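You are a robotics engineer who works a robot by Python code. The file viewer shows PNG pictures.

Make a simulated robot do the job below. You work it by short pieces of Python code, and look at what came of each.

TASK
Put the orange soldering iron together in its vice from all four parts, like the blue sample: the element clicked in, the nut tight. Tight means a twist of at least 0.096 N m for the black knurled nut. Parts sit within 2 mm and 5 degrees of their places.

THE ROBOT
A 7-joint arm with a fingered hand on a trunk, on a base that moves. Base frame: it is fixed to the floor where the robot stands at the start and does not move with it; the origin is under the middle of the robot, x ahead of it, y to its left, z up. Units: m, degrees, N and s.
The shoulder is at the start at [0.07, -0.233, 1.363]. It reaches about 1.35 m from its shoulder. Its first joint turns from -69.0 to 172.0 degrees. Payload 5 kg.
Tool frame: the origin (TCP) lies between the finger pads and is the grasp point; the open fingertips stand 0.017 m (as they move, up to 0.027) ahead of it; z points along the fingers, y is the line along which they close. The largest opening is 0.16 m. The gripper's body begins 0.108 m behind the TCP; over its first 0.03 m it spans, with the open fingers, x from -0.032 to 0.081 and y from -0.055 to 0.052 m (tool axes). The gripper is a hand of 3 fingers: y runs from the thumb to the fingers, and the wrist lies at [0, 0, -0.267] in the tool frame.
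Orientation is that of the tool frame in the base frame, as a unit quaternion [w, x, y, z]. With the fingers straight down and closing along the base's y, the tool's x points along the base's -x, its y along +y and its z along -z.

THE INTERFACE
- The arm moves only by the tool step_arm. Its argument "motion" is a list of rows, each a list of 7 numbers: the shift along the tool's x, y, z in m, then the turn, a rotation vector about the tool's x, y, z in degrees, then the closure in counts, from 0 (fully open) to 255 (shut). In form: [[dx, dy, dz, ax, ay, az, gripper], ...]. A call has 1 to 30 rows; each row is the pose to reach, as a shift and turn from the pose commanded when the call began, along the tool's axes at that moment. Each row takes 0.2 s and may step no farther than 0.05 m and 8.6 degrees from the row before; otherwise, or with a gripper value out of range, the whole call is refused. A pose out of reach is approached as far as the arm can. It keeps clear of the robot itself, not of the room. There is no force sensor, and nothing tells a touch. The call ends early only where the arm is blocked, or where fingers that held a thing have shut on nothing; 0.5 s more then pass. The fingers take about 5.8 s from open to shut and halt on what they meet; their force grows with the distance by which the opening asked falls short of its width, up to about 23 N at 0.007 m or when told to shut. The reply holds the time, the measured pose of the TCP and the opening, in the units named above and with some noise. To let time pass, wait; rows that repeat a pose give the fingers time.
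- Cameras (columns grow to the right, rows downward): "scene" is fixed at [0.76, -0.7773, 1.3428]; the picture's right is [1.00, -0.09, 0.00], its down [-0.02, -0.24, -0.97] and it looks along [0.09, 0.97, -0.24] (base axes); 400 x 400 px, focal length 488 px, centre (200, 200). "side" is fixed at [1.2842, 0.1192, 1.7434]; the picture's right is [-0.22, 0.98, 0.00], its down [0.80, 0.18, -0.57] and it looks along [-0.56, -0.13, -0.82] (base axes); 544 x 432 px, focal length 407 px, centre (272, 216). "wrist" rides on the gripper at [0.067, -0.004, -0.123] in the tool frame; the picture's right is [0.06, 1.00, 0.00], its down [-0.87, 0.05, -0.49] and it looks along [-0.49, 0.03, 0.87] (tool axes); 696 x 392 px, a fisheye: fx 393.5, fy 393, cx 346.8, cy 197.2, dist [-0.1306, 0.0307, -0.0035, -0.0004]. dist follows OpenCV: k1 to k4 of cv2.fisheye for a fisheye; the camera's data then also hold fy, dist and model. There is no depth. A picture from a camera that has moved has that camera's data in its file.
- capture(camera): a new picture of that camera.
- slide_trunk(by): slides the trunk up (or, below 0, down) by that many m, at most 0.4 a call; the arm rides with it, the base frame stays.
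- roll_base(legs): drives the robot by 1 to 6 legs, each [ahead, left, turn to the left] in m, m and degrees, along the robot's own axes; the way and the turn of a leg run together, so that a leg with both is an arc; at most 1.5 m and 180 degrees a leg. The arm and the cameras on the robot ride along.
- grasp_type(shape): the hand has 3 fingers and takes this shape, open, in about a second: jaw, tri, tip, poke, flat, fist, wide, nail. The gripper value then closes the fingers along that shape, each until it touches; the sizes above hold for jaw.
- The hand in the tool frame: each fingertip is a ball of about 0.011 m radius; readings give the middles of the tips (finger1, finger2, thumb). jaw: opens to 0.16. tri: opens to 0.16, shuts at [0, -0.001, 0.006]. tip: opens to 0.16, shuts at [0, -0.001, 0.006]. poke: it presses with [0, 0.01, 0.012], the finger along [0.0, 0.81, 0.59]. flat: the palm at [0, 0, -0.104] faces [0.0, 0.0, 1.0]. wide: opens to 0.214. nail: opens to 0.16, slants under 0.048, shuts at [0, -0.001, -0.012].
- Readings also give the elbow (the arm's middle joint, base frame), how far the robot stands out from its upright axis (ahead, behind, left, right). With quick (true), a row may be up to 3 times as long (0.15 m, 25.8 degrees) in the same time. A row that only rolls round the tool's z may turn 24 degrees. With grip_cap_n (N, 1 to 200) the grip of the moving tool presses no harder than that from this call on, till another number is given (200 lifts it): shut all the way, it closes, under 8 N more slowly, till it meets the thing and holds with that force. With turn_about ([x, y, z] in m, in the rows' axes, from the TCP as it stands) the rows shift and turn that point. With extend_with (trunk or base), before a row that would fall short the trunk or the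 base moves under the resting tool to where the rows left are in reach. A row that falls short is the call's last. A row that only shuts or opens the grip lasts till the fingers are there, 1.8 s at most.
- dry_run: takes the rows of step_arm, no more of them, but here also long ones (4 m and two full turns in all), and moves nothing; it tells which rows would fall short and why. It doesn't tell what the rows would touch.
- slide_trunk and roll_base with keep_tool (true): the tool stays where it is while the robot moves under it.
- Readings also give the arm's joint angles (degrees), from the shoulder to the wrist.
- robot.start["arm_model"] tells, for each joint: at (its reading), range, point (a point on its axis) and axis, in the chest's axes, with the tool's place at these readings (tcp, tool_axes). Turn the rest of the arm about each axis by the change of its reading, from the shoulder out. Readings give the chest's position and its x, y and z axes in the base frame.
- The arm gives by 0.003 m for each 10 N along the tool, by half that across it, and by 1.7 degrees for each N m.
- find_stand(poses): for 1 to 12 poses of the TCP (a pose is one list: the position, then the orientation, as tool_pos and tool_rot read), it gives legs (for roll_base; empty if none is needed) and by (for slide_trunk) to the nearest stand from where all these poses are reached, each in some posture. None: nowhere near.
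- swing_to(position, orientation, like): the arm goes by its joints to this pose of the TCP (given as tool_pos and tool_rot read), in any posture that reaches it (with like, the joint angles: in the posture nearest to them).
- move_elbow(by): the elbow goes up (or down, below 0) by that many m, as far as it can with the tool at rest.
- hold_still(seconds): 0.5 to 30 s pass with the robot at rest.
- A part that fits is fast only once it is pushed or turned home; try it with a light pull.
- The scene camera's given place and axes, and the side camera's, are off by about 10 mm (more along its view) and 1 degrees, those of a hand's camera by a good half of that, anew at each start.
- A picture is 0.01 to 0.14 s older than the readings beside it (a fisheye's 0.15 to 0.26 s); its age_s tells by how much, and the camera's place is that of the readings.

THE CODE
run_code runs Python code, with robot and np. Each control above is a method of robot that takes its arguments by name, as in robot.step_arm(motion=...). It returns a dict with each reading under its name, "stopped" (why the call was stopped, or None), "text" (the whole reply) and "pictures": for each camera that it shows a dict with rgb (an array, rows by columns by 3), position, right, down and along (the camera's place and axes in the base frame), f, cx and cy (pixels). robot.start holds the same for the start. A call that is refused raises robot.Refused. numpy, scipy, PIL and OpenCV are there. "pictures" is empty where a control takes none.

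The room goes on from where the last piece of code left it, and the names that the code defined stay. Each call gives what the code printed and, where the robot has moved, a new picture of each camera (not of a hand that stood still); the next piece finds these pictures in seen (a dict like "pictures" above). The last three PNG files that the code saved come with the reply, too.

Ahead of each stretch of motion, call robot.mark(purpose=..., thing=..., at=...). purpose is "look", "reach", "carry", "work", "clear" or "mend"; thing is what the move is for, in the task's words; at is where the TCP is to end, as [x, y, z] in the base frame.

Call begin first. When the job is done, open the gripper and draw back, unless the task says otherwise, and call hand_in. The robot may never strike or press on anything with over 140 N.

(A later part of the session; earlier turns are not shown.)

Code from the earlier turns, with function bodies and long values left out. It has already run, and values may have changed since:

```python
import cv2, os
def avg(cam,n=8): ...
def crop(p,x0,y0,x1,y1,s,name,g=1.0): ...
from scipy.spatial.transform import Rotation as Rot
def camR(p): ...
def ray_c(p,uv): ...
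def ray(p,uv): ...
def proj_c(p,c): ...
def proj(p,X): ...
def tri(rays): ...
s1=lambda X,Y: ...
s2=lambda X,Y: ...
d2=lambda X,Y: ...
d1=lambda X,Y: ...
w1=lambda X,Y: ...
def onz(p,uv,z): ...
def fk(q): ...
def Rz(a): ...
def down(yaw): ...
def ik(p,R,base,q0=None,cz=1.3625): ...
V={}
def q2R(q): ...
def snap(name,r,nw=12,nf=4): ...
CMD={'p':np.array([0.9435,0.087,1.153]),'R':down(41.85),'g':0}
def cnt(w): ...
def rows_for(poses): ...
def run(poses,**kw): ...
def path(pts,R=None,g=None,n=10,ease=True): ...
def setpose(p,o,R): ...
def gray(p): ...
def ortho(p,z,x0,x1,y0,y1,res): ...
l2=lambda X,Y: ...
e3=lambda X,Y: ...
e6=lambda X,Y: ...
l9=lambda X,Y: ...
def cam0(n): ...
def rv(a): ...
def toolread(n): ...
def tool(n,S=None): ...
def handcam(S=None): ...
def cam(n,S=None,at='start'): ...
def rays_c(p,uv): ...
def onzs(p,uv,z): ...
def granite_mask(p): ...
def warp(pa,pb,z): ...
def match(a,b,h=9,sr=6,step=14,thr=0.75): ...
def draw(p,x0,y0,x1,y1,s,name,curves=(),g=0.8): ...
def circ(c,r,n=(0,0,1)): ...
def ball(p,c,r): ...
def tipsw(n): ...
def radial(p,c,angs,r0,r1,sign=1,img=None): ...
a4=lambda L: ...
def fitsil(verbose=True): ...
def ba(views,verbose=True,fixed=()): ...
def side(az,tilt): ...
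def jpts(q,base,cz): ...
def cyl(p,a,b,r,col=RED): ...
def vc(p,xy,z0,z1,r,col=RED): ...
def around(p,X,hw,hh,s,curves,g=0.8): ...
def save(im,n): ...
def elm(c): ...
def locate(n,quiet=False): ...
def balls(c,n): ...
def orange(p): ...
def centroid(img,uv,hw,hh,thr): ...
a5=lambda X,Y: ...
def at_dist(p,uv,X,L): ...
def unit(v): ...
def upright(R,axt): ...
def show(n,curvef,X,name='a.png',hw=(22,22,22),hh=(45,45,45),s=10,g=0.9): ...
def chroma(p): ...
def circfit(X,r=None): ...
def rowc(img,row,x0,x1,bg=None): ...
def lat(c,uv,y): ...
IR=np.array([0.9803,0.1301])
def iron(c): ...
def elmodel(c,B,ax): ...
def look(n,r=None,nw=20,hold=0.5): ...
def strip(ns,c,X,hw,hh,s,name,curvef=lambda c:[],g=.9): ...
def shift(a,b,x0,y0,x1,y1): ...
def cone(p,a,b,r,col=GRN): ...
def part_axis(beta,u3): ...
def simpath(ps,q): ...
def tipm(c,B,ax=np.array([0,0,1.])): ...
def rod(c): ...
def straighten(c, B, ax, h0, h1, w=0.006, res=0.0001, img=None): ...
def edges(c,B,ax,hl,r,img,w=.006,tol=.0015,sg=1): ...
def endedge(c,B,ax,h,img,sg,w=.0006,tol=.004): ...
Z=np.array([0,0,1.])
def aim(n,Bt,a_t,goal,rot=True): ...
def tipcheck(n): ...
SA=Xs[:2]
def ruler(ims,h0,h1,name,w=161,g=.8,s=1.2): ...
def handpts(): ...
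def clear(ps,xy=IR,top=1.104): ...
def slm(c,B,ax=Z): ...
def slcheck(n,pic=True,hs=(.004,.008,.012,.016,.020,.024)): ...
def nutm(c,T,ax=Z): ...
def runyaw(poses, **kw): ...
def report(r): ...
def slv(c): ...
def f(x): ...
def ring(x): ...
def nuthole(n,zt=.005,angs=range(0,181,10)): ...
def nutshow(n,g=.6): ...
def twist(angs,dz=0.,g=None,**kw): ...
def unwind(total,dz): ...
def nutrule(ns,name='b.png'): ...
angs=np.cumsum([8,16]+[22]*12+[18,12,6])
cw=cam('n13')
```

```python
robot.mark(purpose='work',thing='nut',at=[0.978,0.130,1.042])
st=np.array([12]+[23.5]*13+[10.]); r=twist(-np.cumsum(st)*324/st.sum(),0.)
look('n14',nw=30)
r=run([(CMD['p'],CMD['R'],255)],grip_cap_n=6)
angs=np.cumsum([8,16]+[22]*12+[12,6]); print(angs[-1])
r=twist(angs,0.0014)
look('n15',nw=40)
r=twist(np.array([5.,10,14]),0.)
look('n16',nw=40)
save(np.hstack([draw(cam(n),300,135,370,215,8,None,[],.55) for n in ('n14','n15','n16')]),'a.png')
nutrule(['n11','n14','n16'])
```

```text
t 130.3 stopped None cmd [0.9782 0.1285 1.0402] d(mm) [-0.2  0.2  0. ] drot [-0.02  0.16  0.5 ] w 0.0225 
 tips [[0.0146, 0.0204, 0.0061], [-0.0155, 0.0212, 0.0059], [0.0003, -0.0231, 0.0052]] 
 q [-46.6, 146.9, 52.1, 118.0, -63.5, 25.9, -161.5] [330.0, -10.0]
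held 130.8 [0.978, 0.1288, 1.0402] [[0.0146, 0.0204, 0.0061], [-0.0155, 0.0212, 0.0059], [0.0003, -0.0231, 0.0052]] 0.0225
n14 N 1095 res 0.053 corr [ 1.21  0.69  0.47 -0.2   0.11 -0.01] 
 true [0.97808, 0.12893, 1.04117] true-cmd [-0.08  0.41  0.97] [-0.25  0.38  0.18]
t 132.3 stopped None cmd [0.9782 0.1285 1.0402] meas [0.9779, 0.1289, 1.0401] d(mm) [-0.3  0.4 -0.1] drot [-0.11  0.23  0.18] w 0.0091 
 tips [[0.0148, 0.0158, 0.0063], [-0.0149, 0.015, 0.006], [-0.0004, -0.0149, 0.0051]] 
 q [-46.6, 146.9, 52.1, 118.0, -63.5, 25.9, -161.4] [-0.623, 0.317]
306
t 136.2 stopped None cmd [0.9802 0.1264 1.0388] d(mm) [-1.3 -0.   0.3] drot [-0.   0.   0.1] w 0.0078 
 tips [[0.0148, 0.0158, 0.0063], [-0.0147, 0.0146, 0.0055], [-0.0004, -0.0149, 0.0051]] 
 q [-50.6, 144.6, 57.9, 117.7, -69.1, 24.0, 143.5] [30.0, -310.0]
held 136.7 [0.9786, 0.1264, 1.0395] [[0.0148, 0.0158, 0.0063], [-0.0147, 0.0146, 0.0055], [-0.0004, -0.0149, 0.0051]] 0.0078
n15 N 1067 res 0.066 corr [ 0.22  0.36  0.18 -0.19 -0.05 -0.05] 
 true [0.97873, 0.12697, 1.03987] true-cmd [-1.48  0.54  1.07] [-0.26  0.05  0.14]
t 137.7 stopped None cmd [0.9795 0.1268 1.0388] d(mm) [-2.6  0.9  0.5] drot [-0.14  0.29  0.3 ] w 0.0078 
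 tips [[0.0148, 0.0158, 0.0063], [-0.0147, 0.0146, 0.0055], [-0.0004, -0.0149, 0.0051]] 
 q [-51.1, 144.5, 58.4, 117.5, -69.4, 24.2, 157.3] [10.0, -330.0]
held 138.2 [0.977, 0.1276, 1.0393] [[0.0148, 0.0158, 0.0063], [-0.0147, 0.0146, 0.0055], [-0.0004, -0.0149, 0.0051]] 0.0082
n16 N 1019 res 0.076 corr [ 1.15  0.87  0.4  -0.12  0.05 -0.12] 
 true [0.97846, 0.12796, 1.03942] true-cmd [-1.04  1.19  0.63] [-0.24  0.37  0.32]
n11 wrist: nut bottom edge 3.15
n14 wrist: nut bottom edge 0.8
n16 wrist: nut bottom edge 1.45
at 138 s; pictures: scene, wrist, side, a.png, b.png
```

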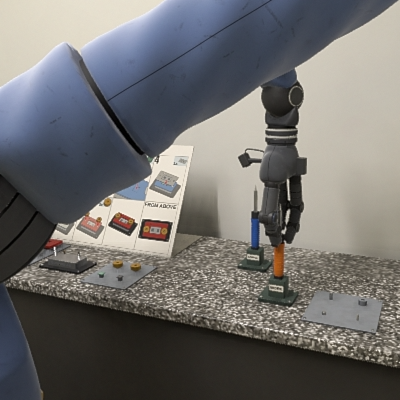

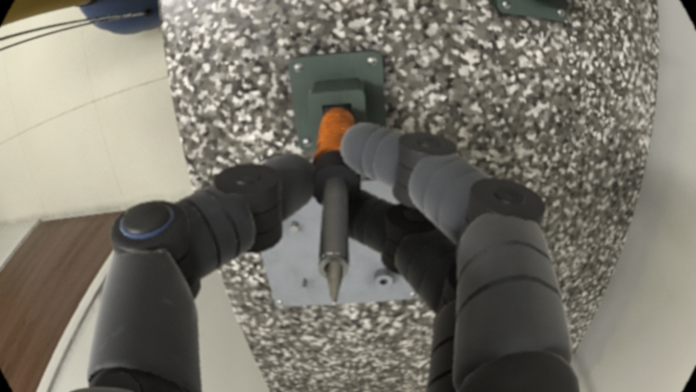

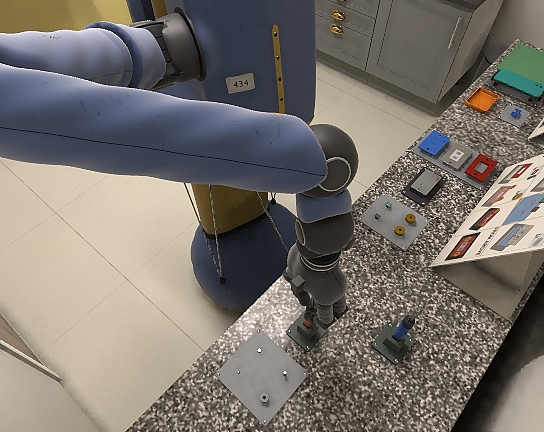

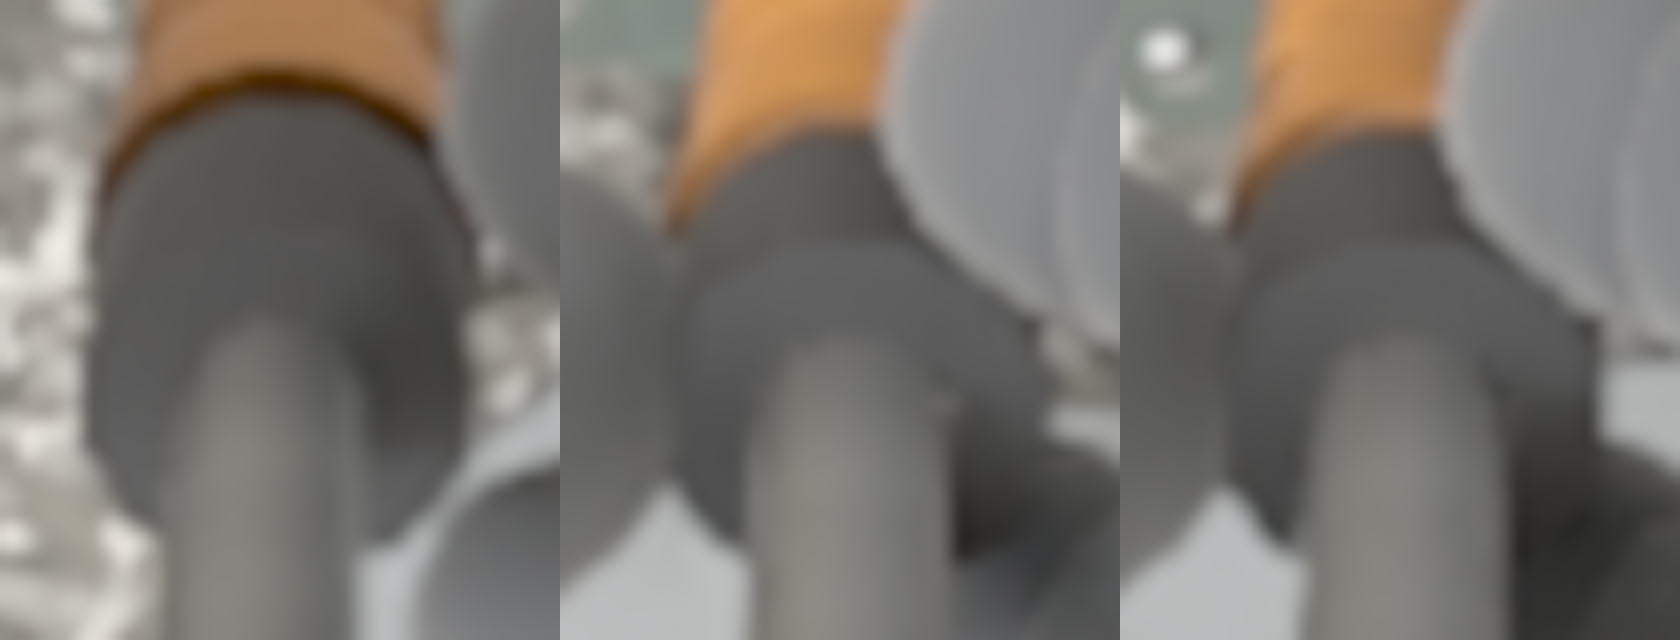

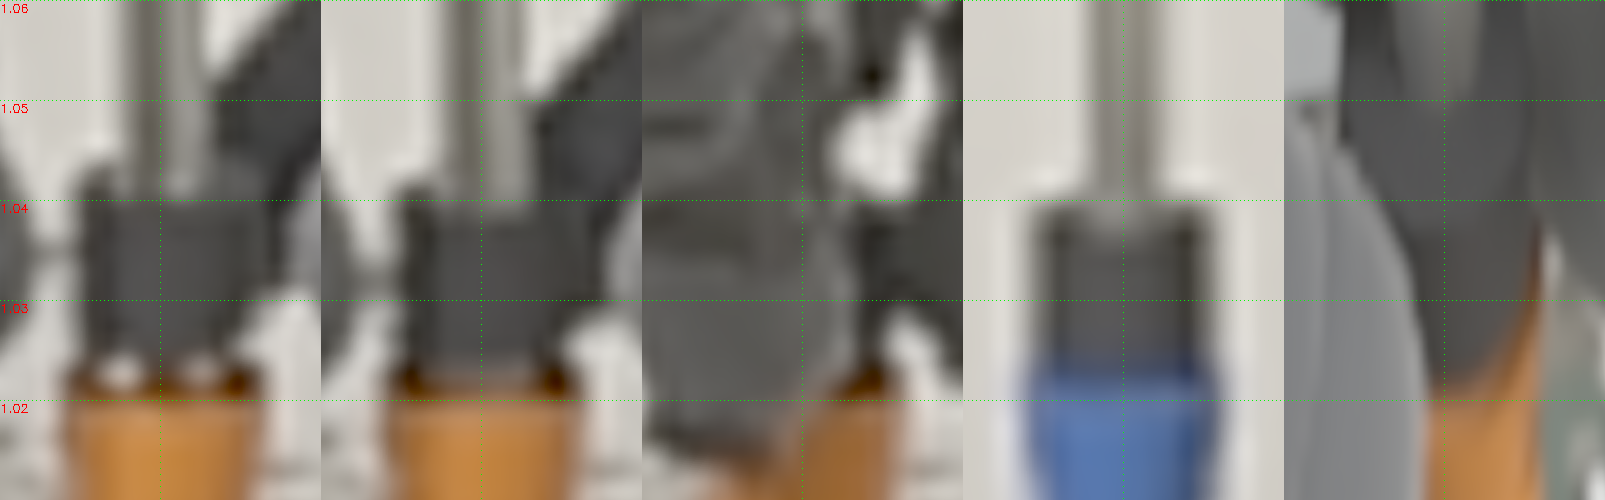

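```python
robot.mark(purpose='work',thing='nut',at=[0.978,0.130,1.040])
r=unwind(320,-0.0004)
look('n17',nw=40)
def nutview(ns,name='a.png',z=1.0245):
    ims=[]
    for n in ns:
        c=cam(n); d=unit(np.r_[(c['position'][:2]-IR),0]); s=np.cross(d,Z); t=np.arange(-.016,.016,.00008)
        X=np.array([*IR,z])-t[:,None,None]*d+t[None,:,None]*s; uv=proj(c,X.reshape(-1,3)).reshape(len(t),len(t),2).astype(np.float32)-.5
        im=cv2.remap(c['rgb'].astype(np.float32),uv[...,0],uv[...,1],cv2.INTER_CUBIC); im=np.ascontiguousarray((255*(np.clip(im*1.6,0,255)/255)**.7).astype(np.uint8))
        cv2.putText(im,'%s az %.0f'%(n,np.degrees(np.arctan2(d[1],d[0]))),(5,390),0,.6,(0,255,0)); im[200-121,::5]=(0,255,0); ims.append(im)
    save(np.hstack(ims),name)
nutview(['n11','n14','n17'])
nutrule(['n11','n14','n17'])
```

```text
t 139.3 stopped None cmd [0.9795 0.1268 1.0388] meas [0.9769, 0.1277, 1.039] d(mm) [-2.6  0.9  0.2] drot [-0.14  0.29  0.55] w 0.0212 
 tips [[0.014, 0.0223, 0.006], [-0.0152, 0.0213, 0.0061], [-0.0005, -0.0236, 0.0052]] 
 q [-51.1, 144.4, 58.4, 117.6, -69.4, 24.2, 157.2] [-0.623, 0.317]
t 143.0 stopped None cmd [0.9782 0.1285 1.0392] d(mm) [-1.3 -0.4  1.7] drot [0.04 0.41 0.34] w 0.0216 
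 tips [[0.014, 0.0223, 0.006], [-0.0152, 0.0213, 0.0061], [-0.0005, -0.0236, 0.0052]] 
 q [-46.8, 146.8, 52.3, 117.9, -63.6, 26.0, -161.5] [330.0, -10.0]
held 143.5 [0.9767, 0.1283, 1.0409] [[0.014, 0.0223, 0.006], [-0.0152, 0.0213, 0.0061], [-0.0005, -0.0236, 0.0052]] 0.0216
n17 N 1088 res 0.054 corr [ 1.38  1.37  0.03 -0.25  0.18 -0.14] 
 true [0.97827, 0.12968, 1.04064] true-cmd [0.1  1.16 1.45] [-0.25  0.55  0.09]
n11 wrist: nut bottom edge 3.15
n14 wrist: nut bottom edge 0.8
n17 wrist: nut bottom edge 0.95
at 144 s; pictures: scene, wrist, side, a.png, b.png
```

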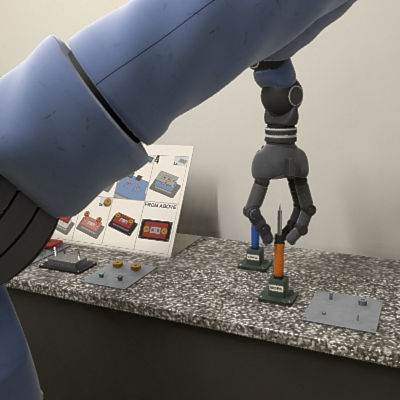

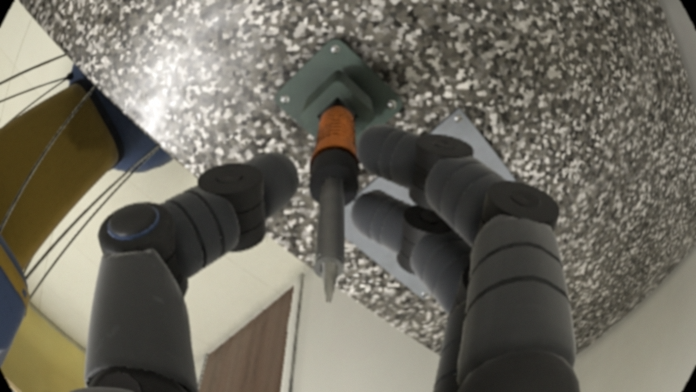

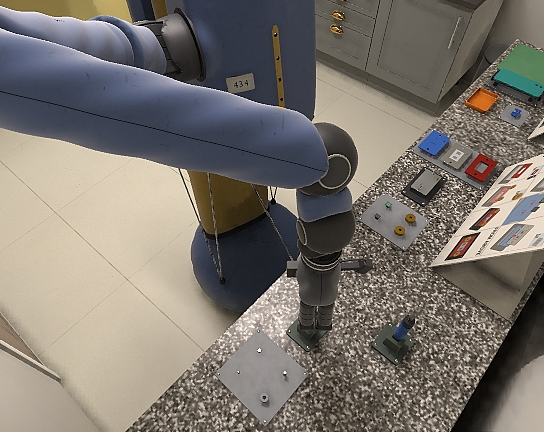

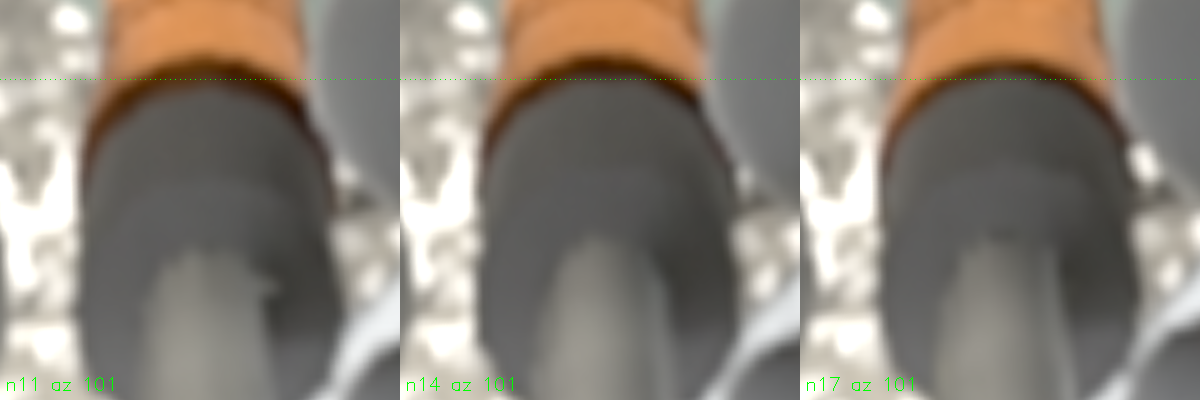

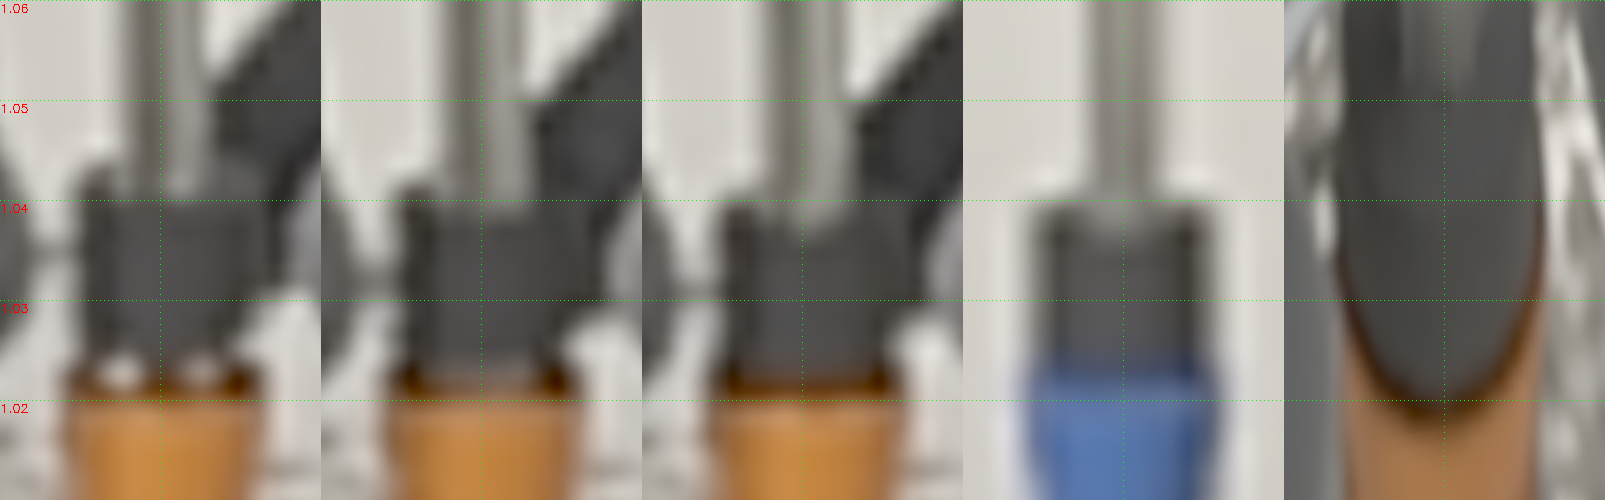

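```python
robot.mark(purpose='work',thing='nut',at=[0.980,0.132,1.040])
r=run([(CMD['p'],CMD['R'],255)],grip_cap_n=8)
look('n18',nw=60)
r=twist(np.cumsum([6,12,15,15,15,15,15,8,4.]),0.0005)
look('n19',nw=60)
def hview(ns,name='b.png'):
    save(np.hstack([draw(dict(cam(n),rgb=V[n]['wrist']['rgb']*1.8),300,135,370,215,7,None,[],.7) for n in ns]),name)
nutview(['n17','n18','n19']); hview(['n17','n18','n19'])
```

```text
t 144.9 stopped None cmd [0.9782 0.1285 1.0392] meas [0.9767, 0.1282, 1.0407] d(mm) [-1.5 -0.3  1.5] drot [-0.12  0.39  0.18] w 0.0093 
 tips [[0.0158, 0.0167, 0.0057], [-0.0147, 0.0143, 0.0057], [-0.0005, -0.0138, 0.0036]] 
 q [-46.8, 146.8, 52.3, 117.8, -63.6, 26.0, -161.4] [-0.623, 0.317]
held 145.4 [0.9767, 0.1283, 1.0406] [[0.0158, 0.0167, 0.0057], [-0.0147, 0.0143, 0.0057], [-0.0005, -0.0138, 0.0036]] 0.0093
n18 N 1123 res 0.054 corr [ 1.41  1.3  -0.   -0.26  0.18 -0.19] 
 true [0.97833, 0.12955, 1.04036] true-cmd [0.16 1.03 1.16] [-0.25  0.56  0.02]
t 147.7 stopped None cmd [0.9811 0.1327 1.0387] d(mm) [-1.9  1.1  1.4] drot [ 0.23  0.11 -0.21] w 0.0082 
 tips [[0.016, 0.0156, 0.0058], [-0.0147, 0.0143, 0.0057], [-0.0005, -0.0138, 0.0036]] 
 q [-51.8, 144.5, 59.5, 116.9, -70.2, 23.9, -57.6] [230.0, -110.0]
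held 148.2 [0.9789, 0.1339, 1.0398] [[0.016, 0.0156, 0.0058], [-0.0147, 0.0143, 0.0057], [-0.0005, -0.0138, 0.0036]] 0.0082
n19 N 594 res 0.045 corr [ 1.55 -1.61  0.31  0.12  0.22 -0.05] 
 true [0.98064, 0.13204, 1.04059] true-cmd [-0.46 -0.65  1.9 ] [ 0.33  0.4  -0.17]
at 148 s; pictures: scene, wrist, side, a.png, b.png
```

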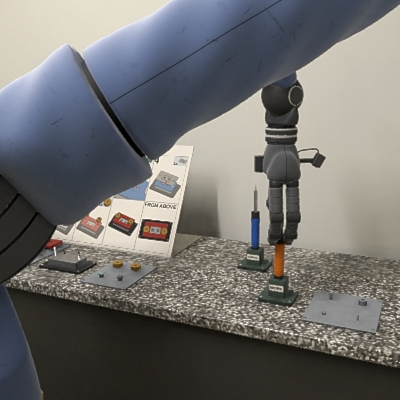

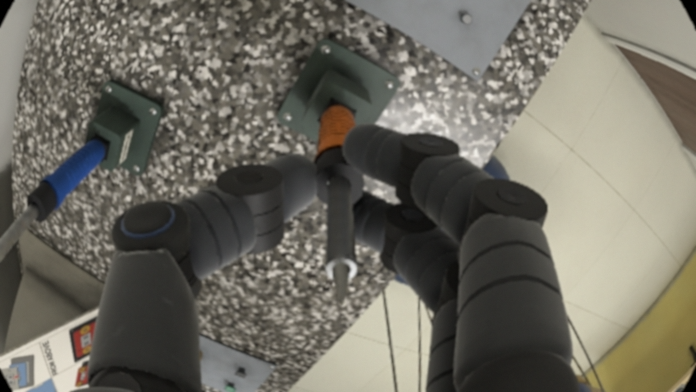

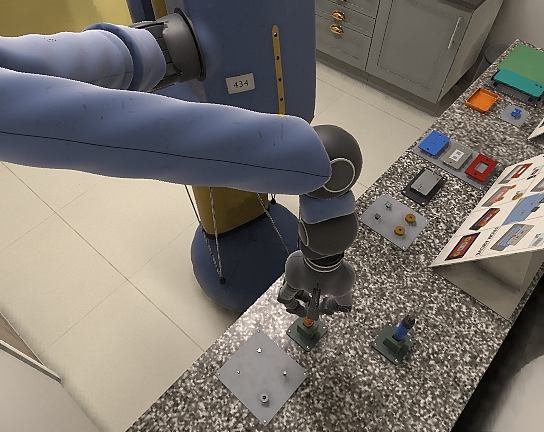

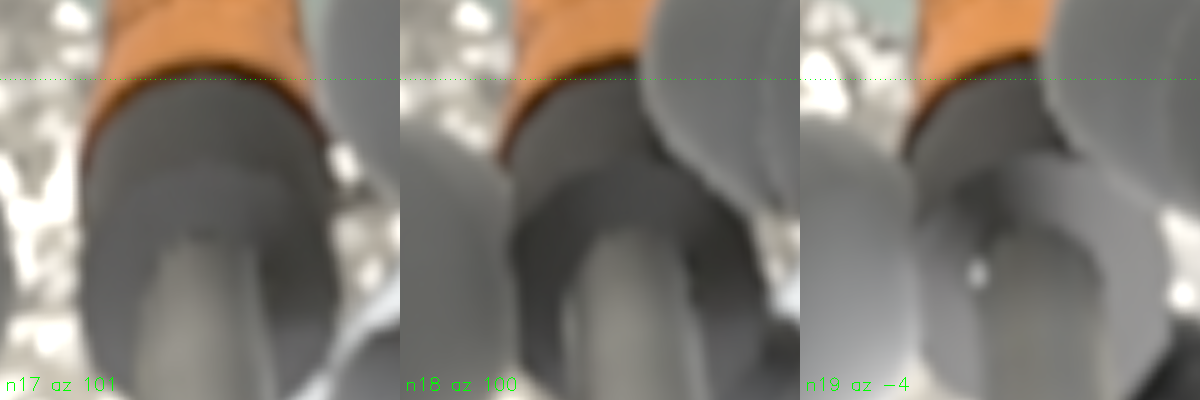

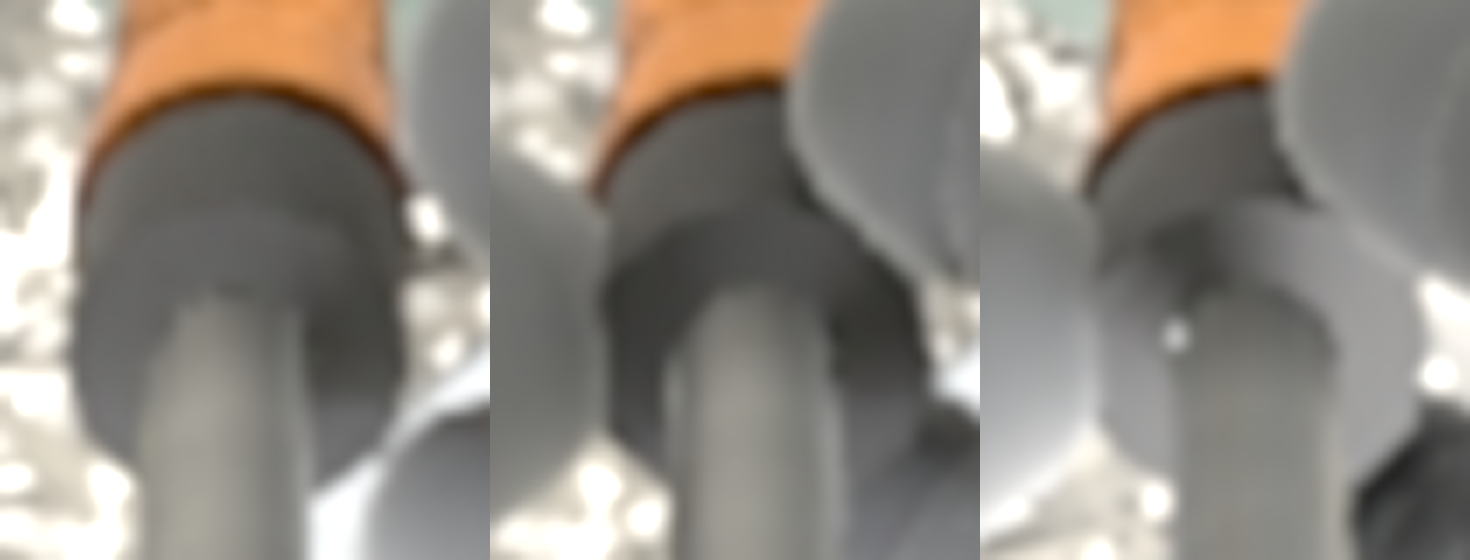

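```python
r=twist(np.cumsum([6,12]+[17]*10+[9,4.]),0.0006)
look('n20',nw=60)
r=twist(np.array([5.,10,14]),0.)
look('n21',nw=60)
nutview(['n15','n16','n20','n21']); hview(['n20','n21'])
```

```text
t 151.4 stopped None cmd [0.9802 0.1264 1.0381] d(mm) [-1.5 -0.4  1.8] drot [ 0.05  0.22 -0.01] w 0.0077 
 tips [[0.0146, 0.0123, 0.0046], [-0.0149, 0.0153, 0.0072], [-0.0005, -0.0138, 0.0036]] 
 q [-51.1, 144.1, 58.6, 117.7, -69.5, 23.9, 143.5] [30.0, -310.0]
held 151.9 [0.9788, 0.126, 1.0399] [[0.0146, 0.0123, 0.0046], [-0.0149, 0.0153, 0.0072], [-0.0005, -0.0138, 0.0036]] 0.0077
n20 N 1069 res 0.067 corr [ 0.27  0.59  0.08 -0.07 -0.05 -0.01] 
 true [0.97913, 0.12665, 1.03984] true-cmd [-1.07  0.21  1.74] [0.04 0.23 0.04]
t 152.8 stopped None cmd [0.9795 0.1268 1.0381] d(mm) [-3.1  0.2  1.2] drot [-0.04 -0.11  0.3 ] w 0.0076 
 tips [[0.0149, 0.0117, 0.0051], [-0.015, 0.0166, 0.007], [-0.0005, -0.0138, 0.0036]] 
 q [-51.7, 144.0, 59.7, 117.8, -70.6, 23.6, 157.4] [10.0, -330.0]
held 153.3 [0.9764, 0.127, 1.0393] [[0.0149, 0.0117, 0.0051], [-0.015, 0.0166, 0.007], [-0.0005, -0.0138, 0.0036]] 0.0076
n21 N 1048 res 0.078 corr [ 1.21  0.46  0.54 -0.17  0.01 -0.01] 
 true [0.97772, 0.12757, 1.0399] true-cmd [-1.78  0.8   1.8 ] [-0.07  0.01  0.26]
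at 153 s; pictures: scene, wrist, side, a.png, b.png
```

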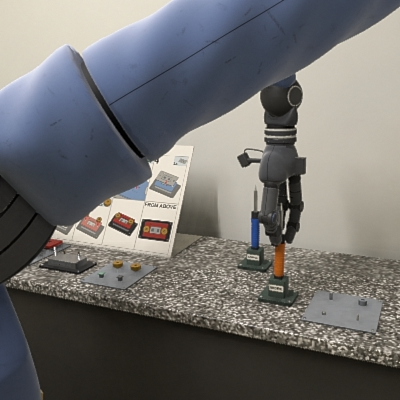

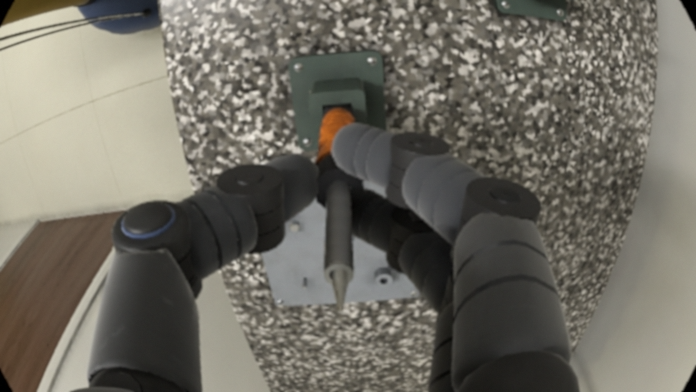

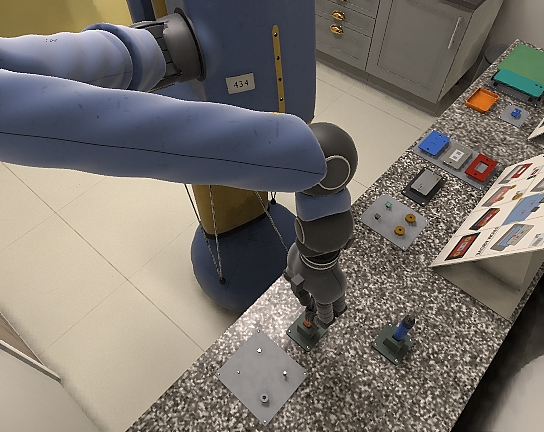

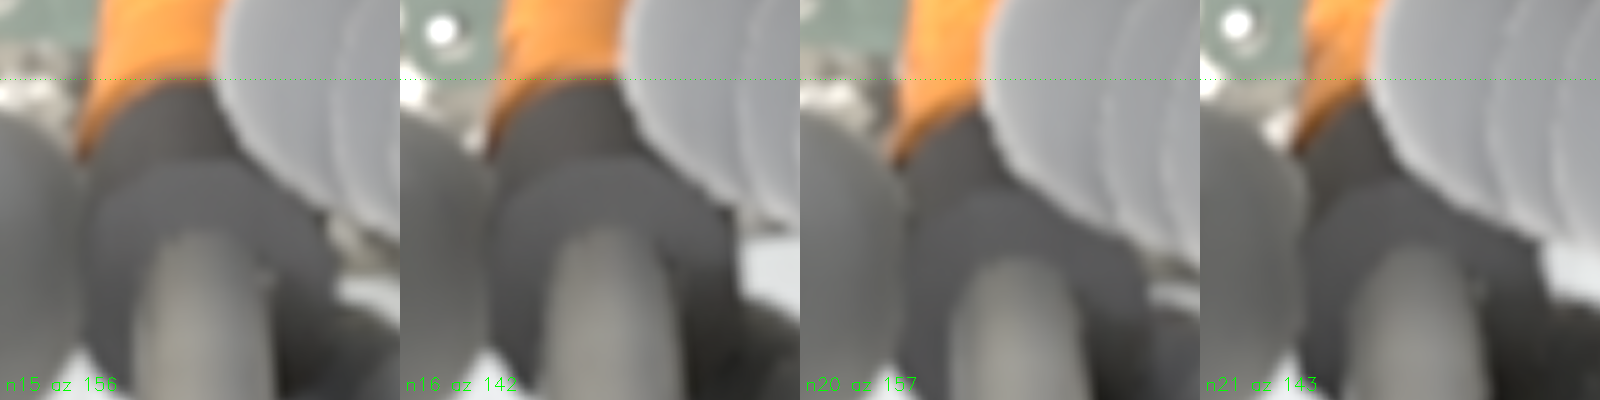

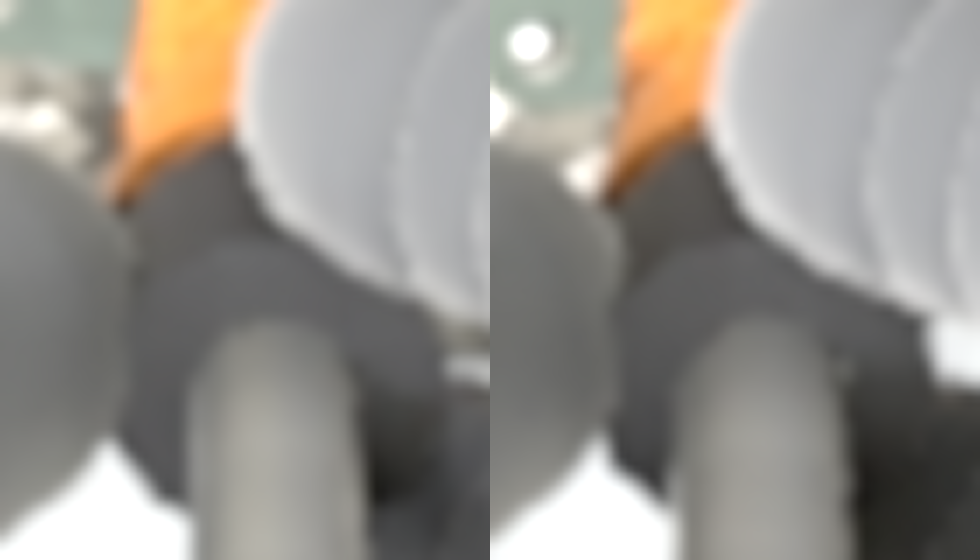

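```python
r=run([(CMD['p'],CMD['R'],cnt(.022))])
look('n22',nw=80)
def dyaw(a,b): return Rot.from_matrix(tool(b)[1]@tool(a)[1].T).as_rotvec(degrees=True).round(3),((tool(b)[0]-tool(a)[0])*1000).round(2)
print('spring-back',dyaw('n21','n22'),'unloaded',dyaw('n12','n13'))
nutview(['n13','n21','n22']); hview(['n13','n22'])
for n in ('n17','n18','n20','n21','n22'): print(n,shift(chroma(V['el1']['scene']),chroma(V[n]['scene']),270,262,287,282).round(2))
```

```text
t 154.6 stopped None cmd [0.9795 0.1268 1.0381] meas [0.9784, 0.1264, 1.0398] d(mm) [-1.1 -0.4  1.7] drot [0.04 0.11 0.08] w 0.0237 
 tips [[0.0153, 0.0213, 0.006], [-0.0147, 0.0209, 0.0064], [-0.0006, -0.0234, 0.0044]] 
 q [-51.8, 144.0, 59.7, 117.7, -70.6, 23.6, 157.4] [-0.623, 0.317]
held 155.1 [0.9783, 0.1265, 1.0398] [[0.0158, 0.0221, 0.0073], [-0.0147, 0.0209, 0.0064], [-0.0006, -0.0234, 0.0044]] 0.0227
n22 N 1019 res 0.077 corr [ 0.43  0.68 -0.22 -0.17 -0.03 -0.01] 
 true [0.97871, 0.12712, 1.03966] true-cmd [-0.79  0.35  1.57] [-0.16 -0.01  0.1 ]
spring-back (array([-0.086, -0.019, -0.154]), array([ 0.99, -0.44, -0.23])) unloaded (array([ 0.001, -0.008,  0.027]), array([ 0.03, -0.02,  0.28]))
n17 [0.14 0.04]
n18 [ 0.33 -0.08]
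n20 [0.47 0.01]
n21 [0.28 0.07]
n22 [-0.06  0.05]
at 155 s; pictures: scene, wrist, side, a.png, b.png
```

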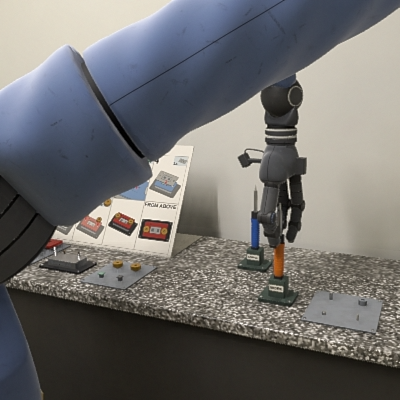

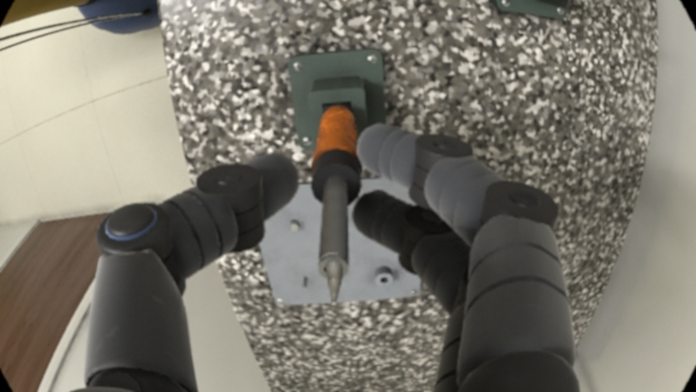

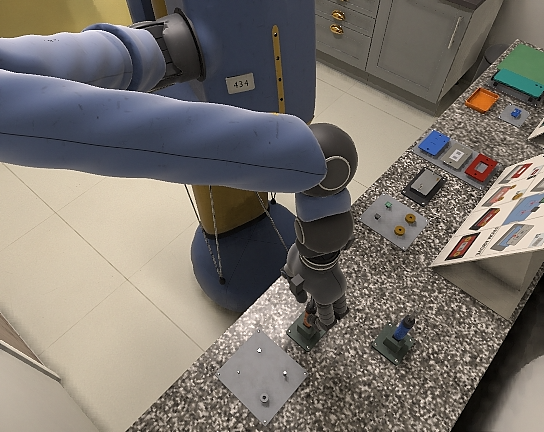

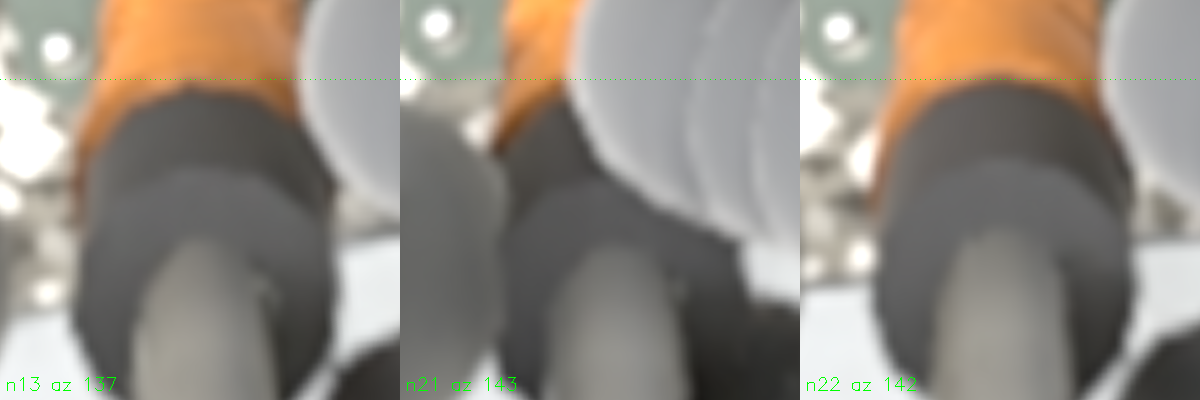

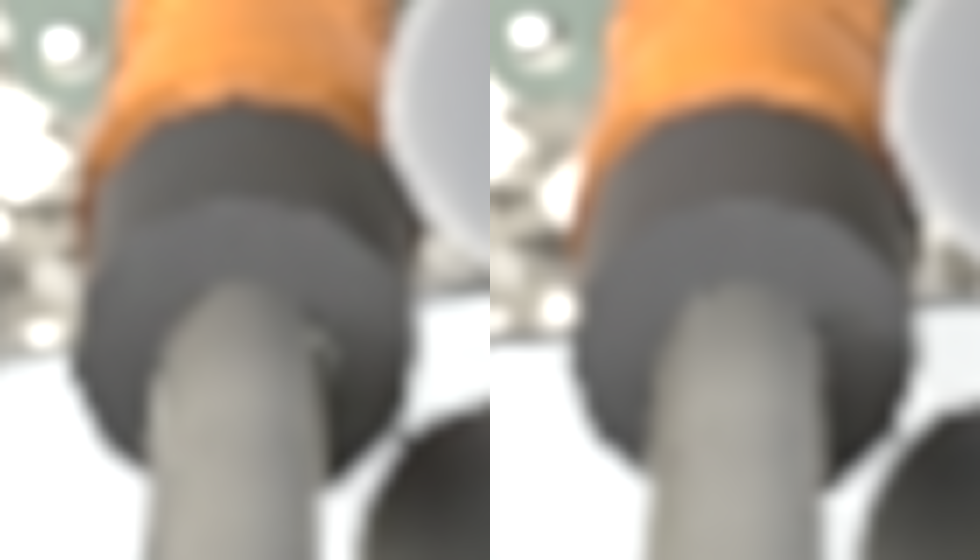

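```python
p,R=tool('n22'); print('nut in hand',R.T@(np.array([*IR,1.0385])-p)*1000)
robot.mark(purpose='work',thing='nut',at=[0.9787,0.127,1.040])
r=twist(-np.cumsum([10,20,20,10.]),0.)
r=run([(CMD['p'],CMD['R'],255)],grip_cap_n=16)
r=twist(np.cumsum([4,7,8,8,8,8,8,6,3.]),0.)
look('n23',nw=40)
hview(['n21','n22','n23'])
print(shift(chroma(V['el1']['scene']),chroma(V['n23']['scene']),270,262,287,282).round(2))
```

```text
nut in hand [0.5732 3.3318 1.157 ]
t 156.4 stopped None cmd [0.9827 0.1266 1.0381] d(mm) [-1.6  0.6  0.9] drot [-0.07  0.34  0.15] w 0.0224 
 tips [[0.0158, 0.0221, 0.0073], [-0.0147, 0.0209, 0.0064], [-0.0006, -0.0234, 0.0044]] 
 q [-49.0, 145.2, 55.4, 117.4, -66.9, 25.1, 97.2] [70.0, -270.0]
t 157.6 stopped None cmd [0.9827 0.1266 1.0381] meas [0.981, 0.1272, 1.0387] d(mm) [-1.7  0.6  0.6] drot [-0.18  0.32  0.15] w 0.0088 
 tips [[0.015, 0.0137, 0.0061], [-0.0154, 0.0141, 0.0062], [0.0004, -0.0144, 0.0038]] 
 q [-49.1, 145.2, 55.4, 117.4, -66.9, 25.0, 97.5] [-0.623, 0.317]
t 159.9 stopped None cmd [0.9795 0.1268 1.0381] d(mm) [-1.9 -0.2  1.4] drot [0.25 0.03 0.3 ] w 0.0062 
 tips [[0.0152, 0.006, 0.004], [-0.0156, 0.0183, 0.0073], [0.0, -0.0131, 0.0039]] 
 q [-51.8, 143.9, 59.6, 117.8, -70.3, 23.5, 157.1] [10.0, -330.0]
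held 160.4 [0.9776, 0.1266, 1.0395] [[0.0152, 0.006, 0.004], [-0.0156, 0.0183, 0.0073], [0.0, -0.0131, 0.0039]] 0.0062
n23 N 1082 res 0.077 corr [ 0.72  0.67  0.04 -0.19  0.08  0.02] 
 true [0.97835, 0.12757, 1.03948] true-cmd [-1.15  0.8   1.38] [0.02 0.15 0.4 ]
[ 0.8  -0.27]
at 160 s; pictures: scene, wrist, side, b.png
```

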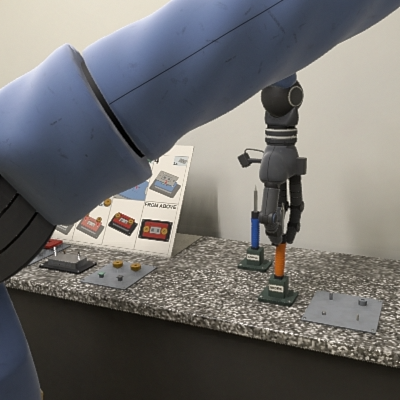

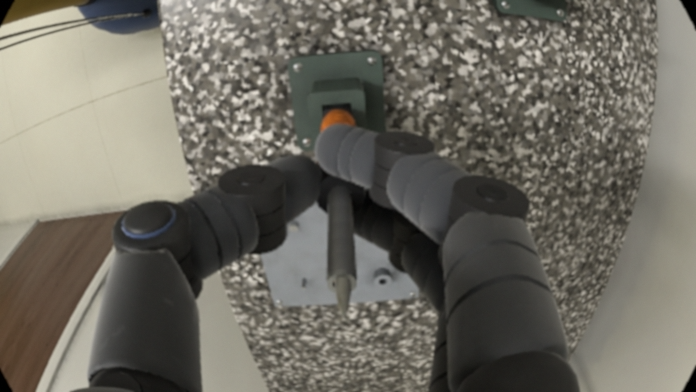

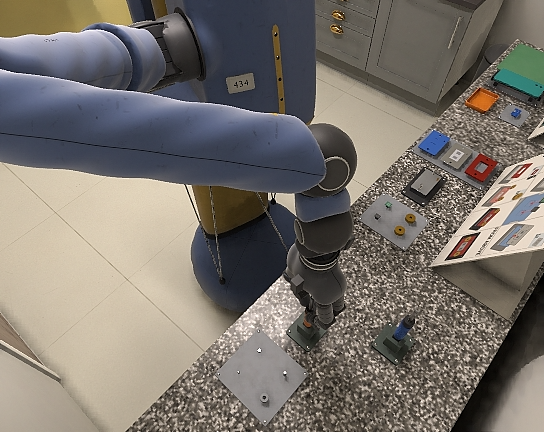

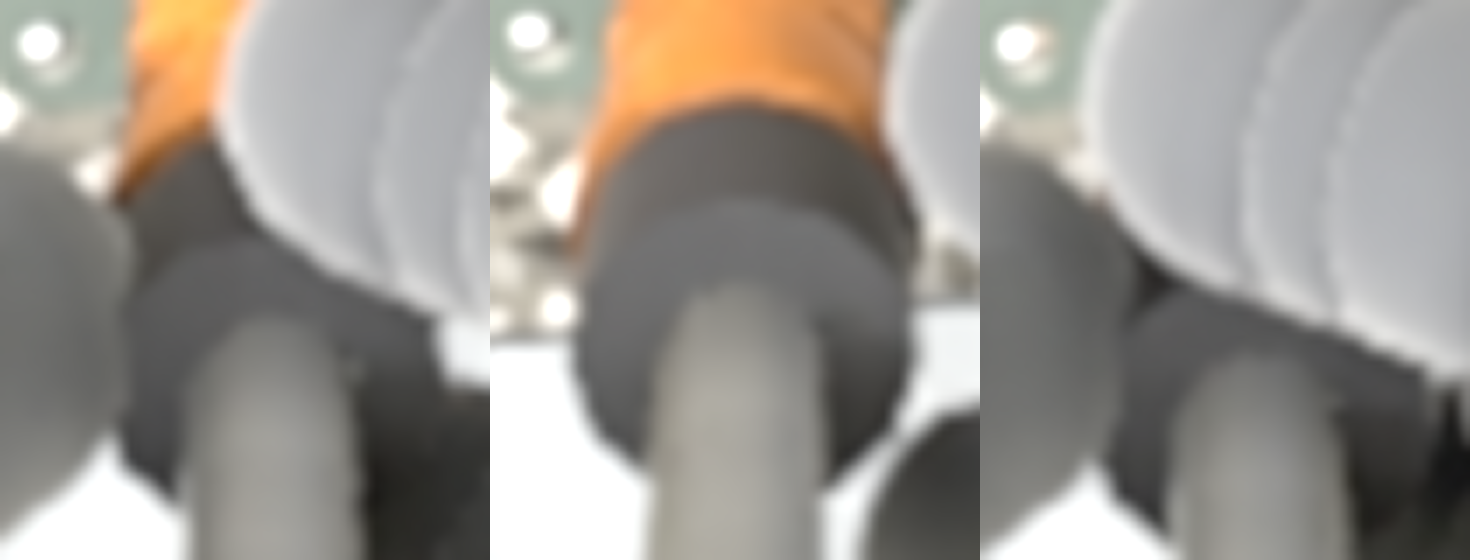

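```python
robot.mark(purpose='clear',thing='nut',at=[0.9787,0.127,1.040])
r=run([(CMD['p'],CMD['R'],cnt(.024))])
look('n24',nw=60)
print('spring-back',dyaw('n23','n24'))
nutview(['n22','n23','n24'])
print(shift(chroma(V['el1']['scene']),chroma(V['n24']['scene']),270,262,287,282).round(2))
save(np.hstack([draw(cam(n),280,40,400,320,4,None,nutm(cam(n),[*IR,1.0385])+slv(cam(n)),.6) for n in ('n22','n23','n24')]),'b.png')
```

```text
t 161.9 stopped None cmd [0.9795 0.1268 1.0381] meas [0.9781, 0.1265, 1.0392] d(mm) [-1.4 -0.3  1.1] drot [0.22 0.29 0.19] w 0.0241 
 tips [[0.0149, 0.0229, 0.0057], [-0.0151, 0.0232, 0.0066], [0.0002, -0.0242, 0.0046]] 
 q [-51.8, 143.9, 59.5, 117.7, -70.3, 23.6, 157.2] [-0.623, 0.317]
held 162.4 [0.9781, 0.1266, 1.0392] [[0.0149, 0.0229, 0.0057], [-0.0151, 0.0232, 0.0066], [0.0002, -0.0242, 0.0046]] 0.0241
n24 N 1022 res 0.074 corr [ 1.18  1.09  0.3  -0.21 -0.04  0.04] 
 true [0.97889, 0.12756, 1.0392] true-cmd [-0.61  0.79  1.1 ] [0.01 0.24 0.28]
spring-back (array([-0.018,  0.087, -0.118]), array([ 0.54, -0.01, -0.28]))
[-0.01  0.13]
at 162 s; pictures: scene, wrist, side, a.png, b.png
```

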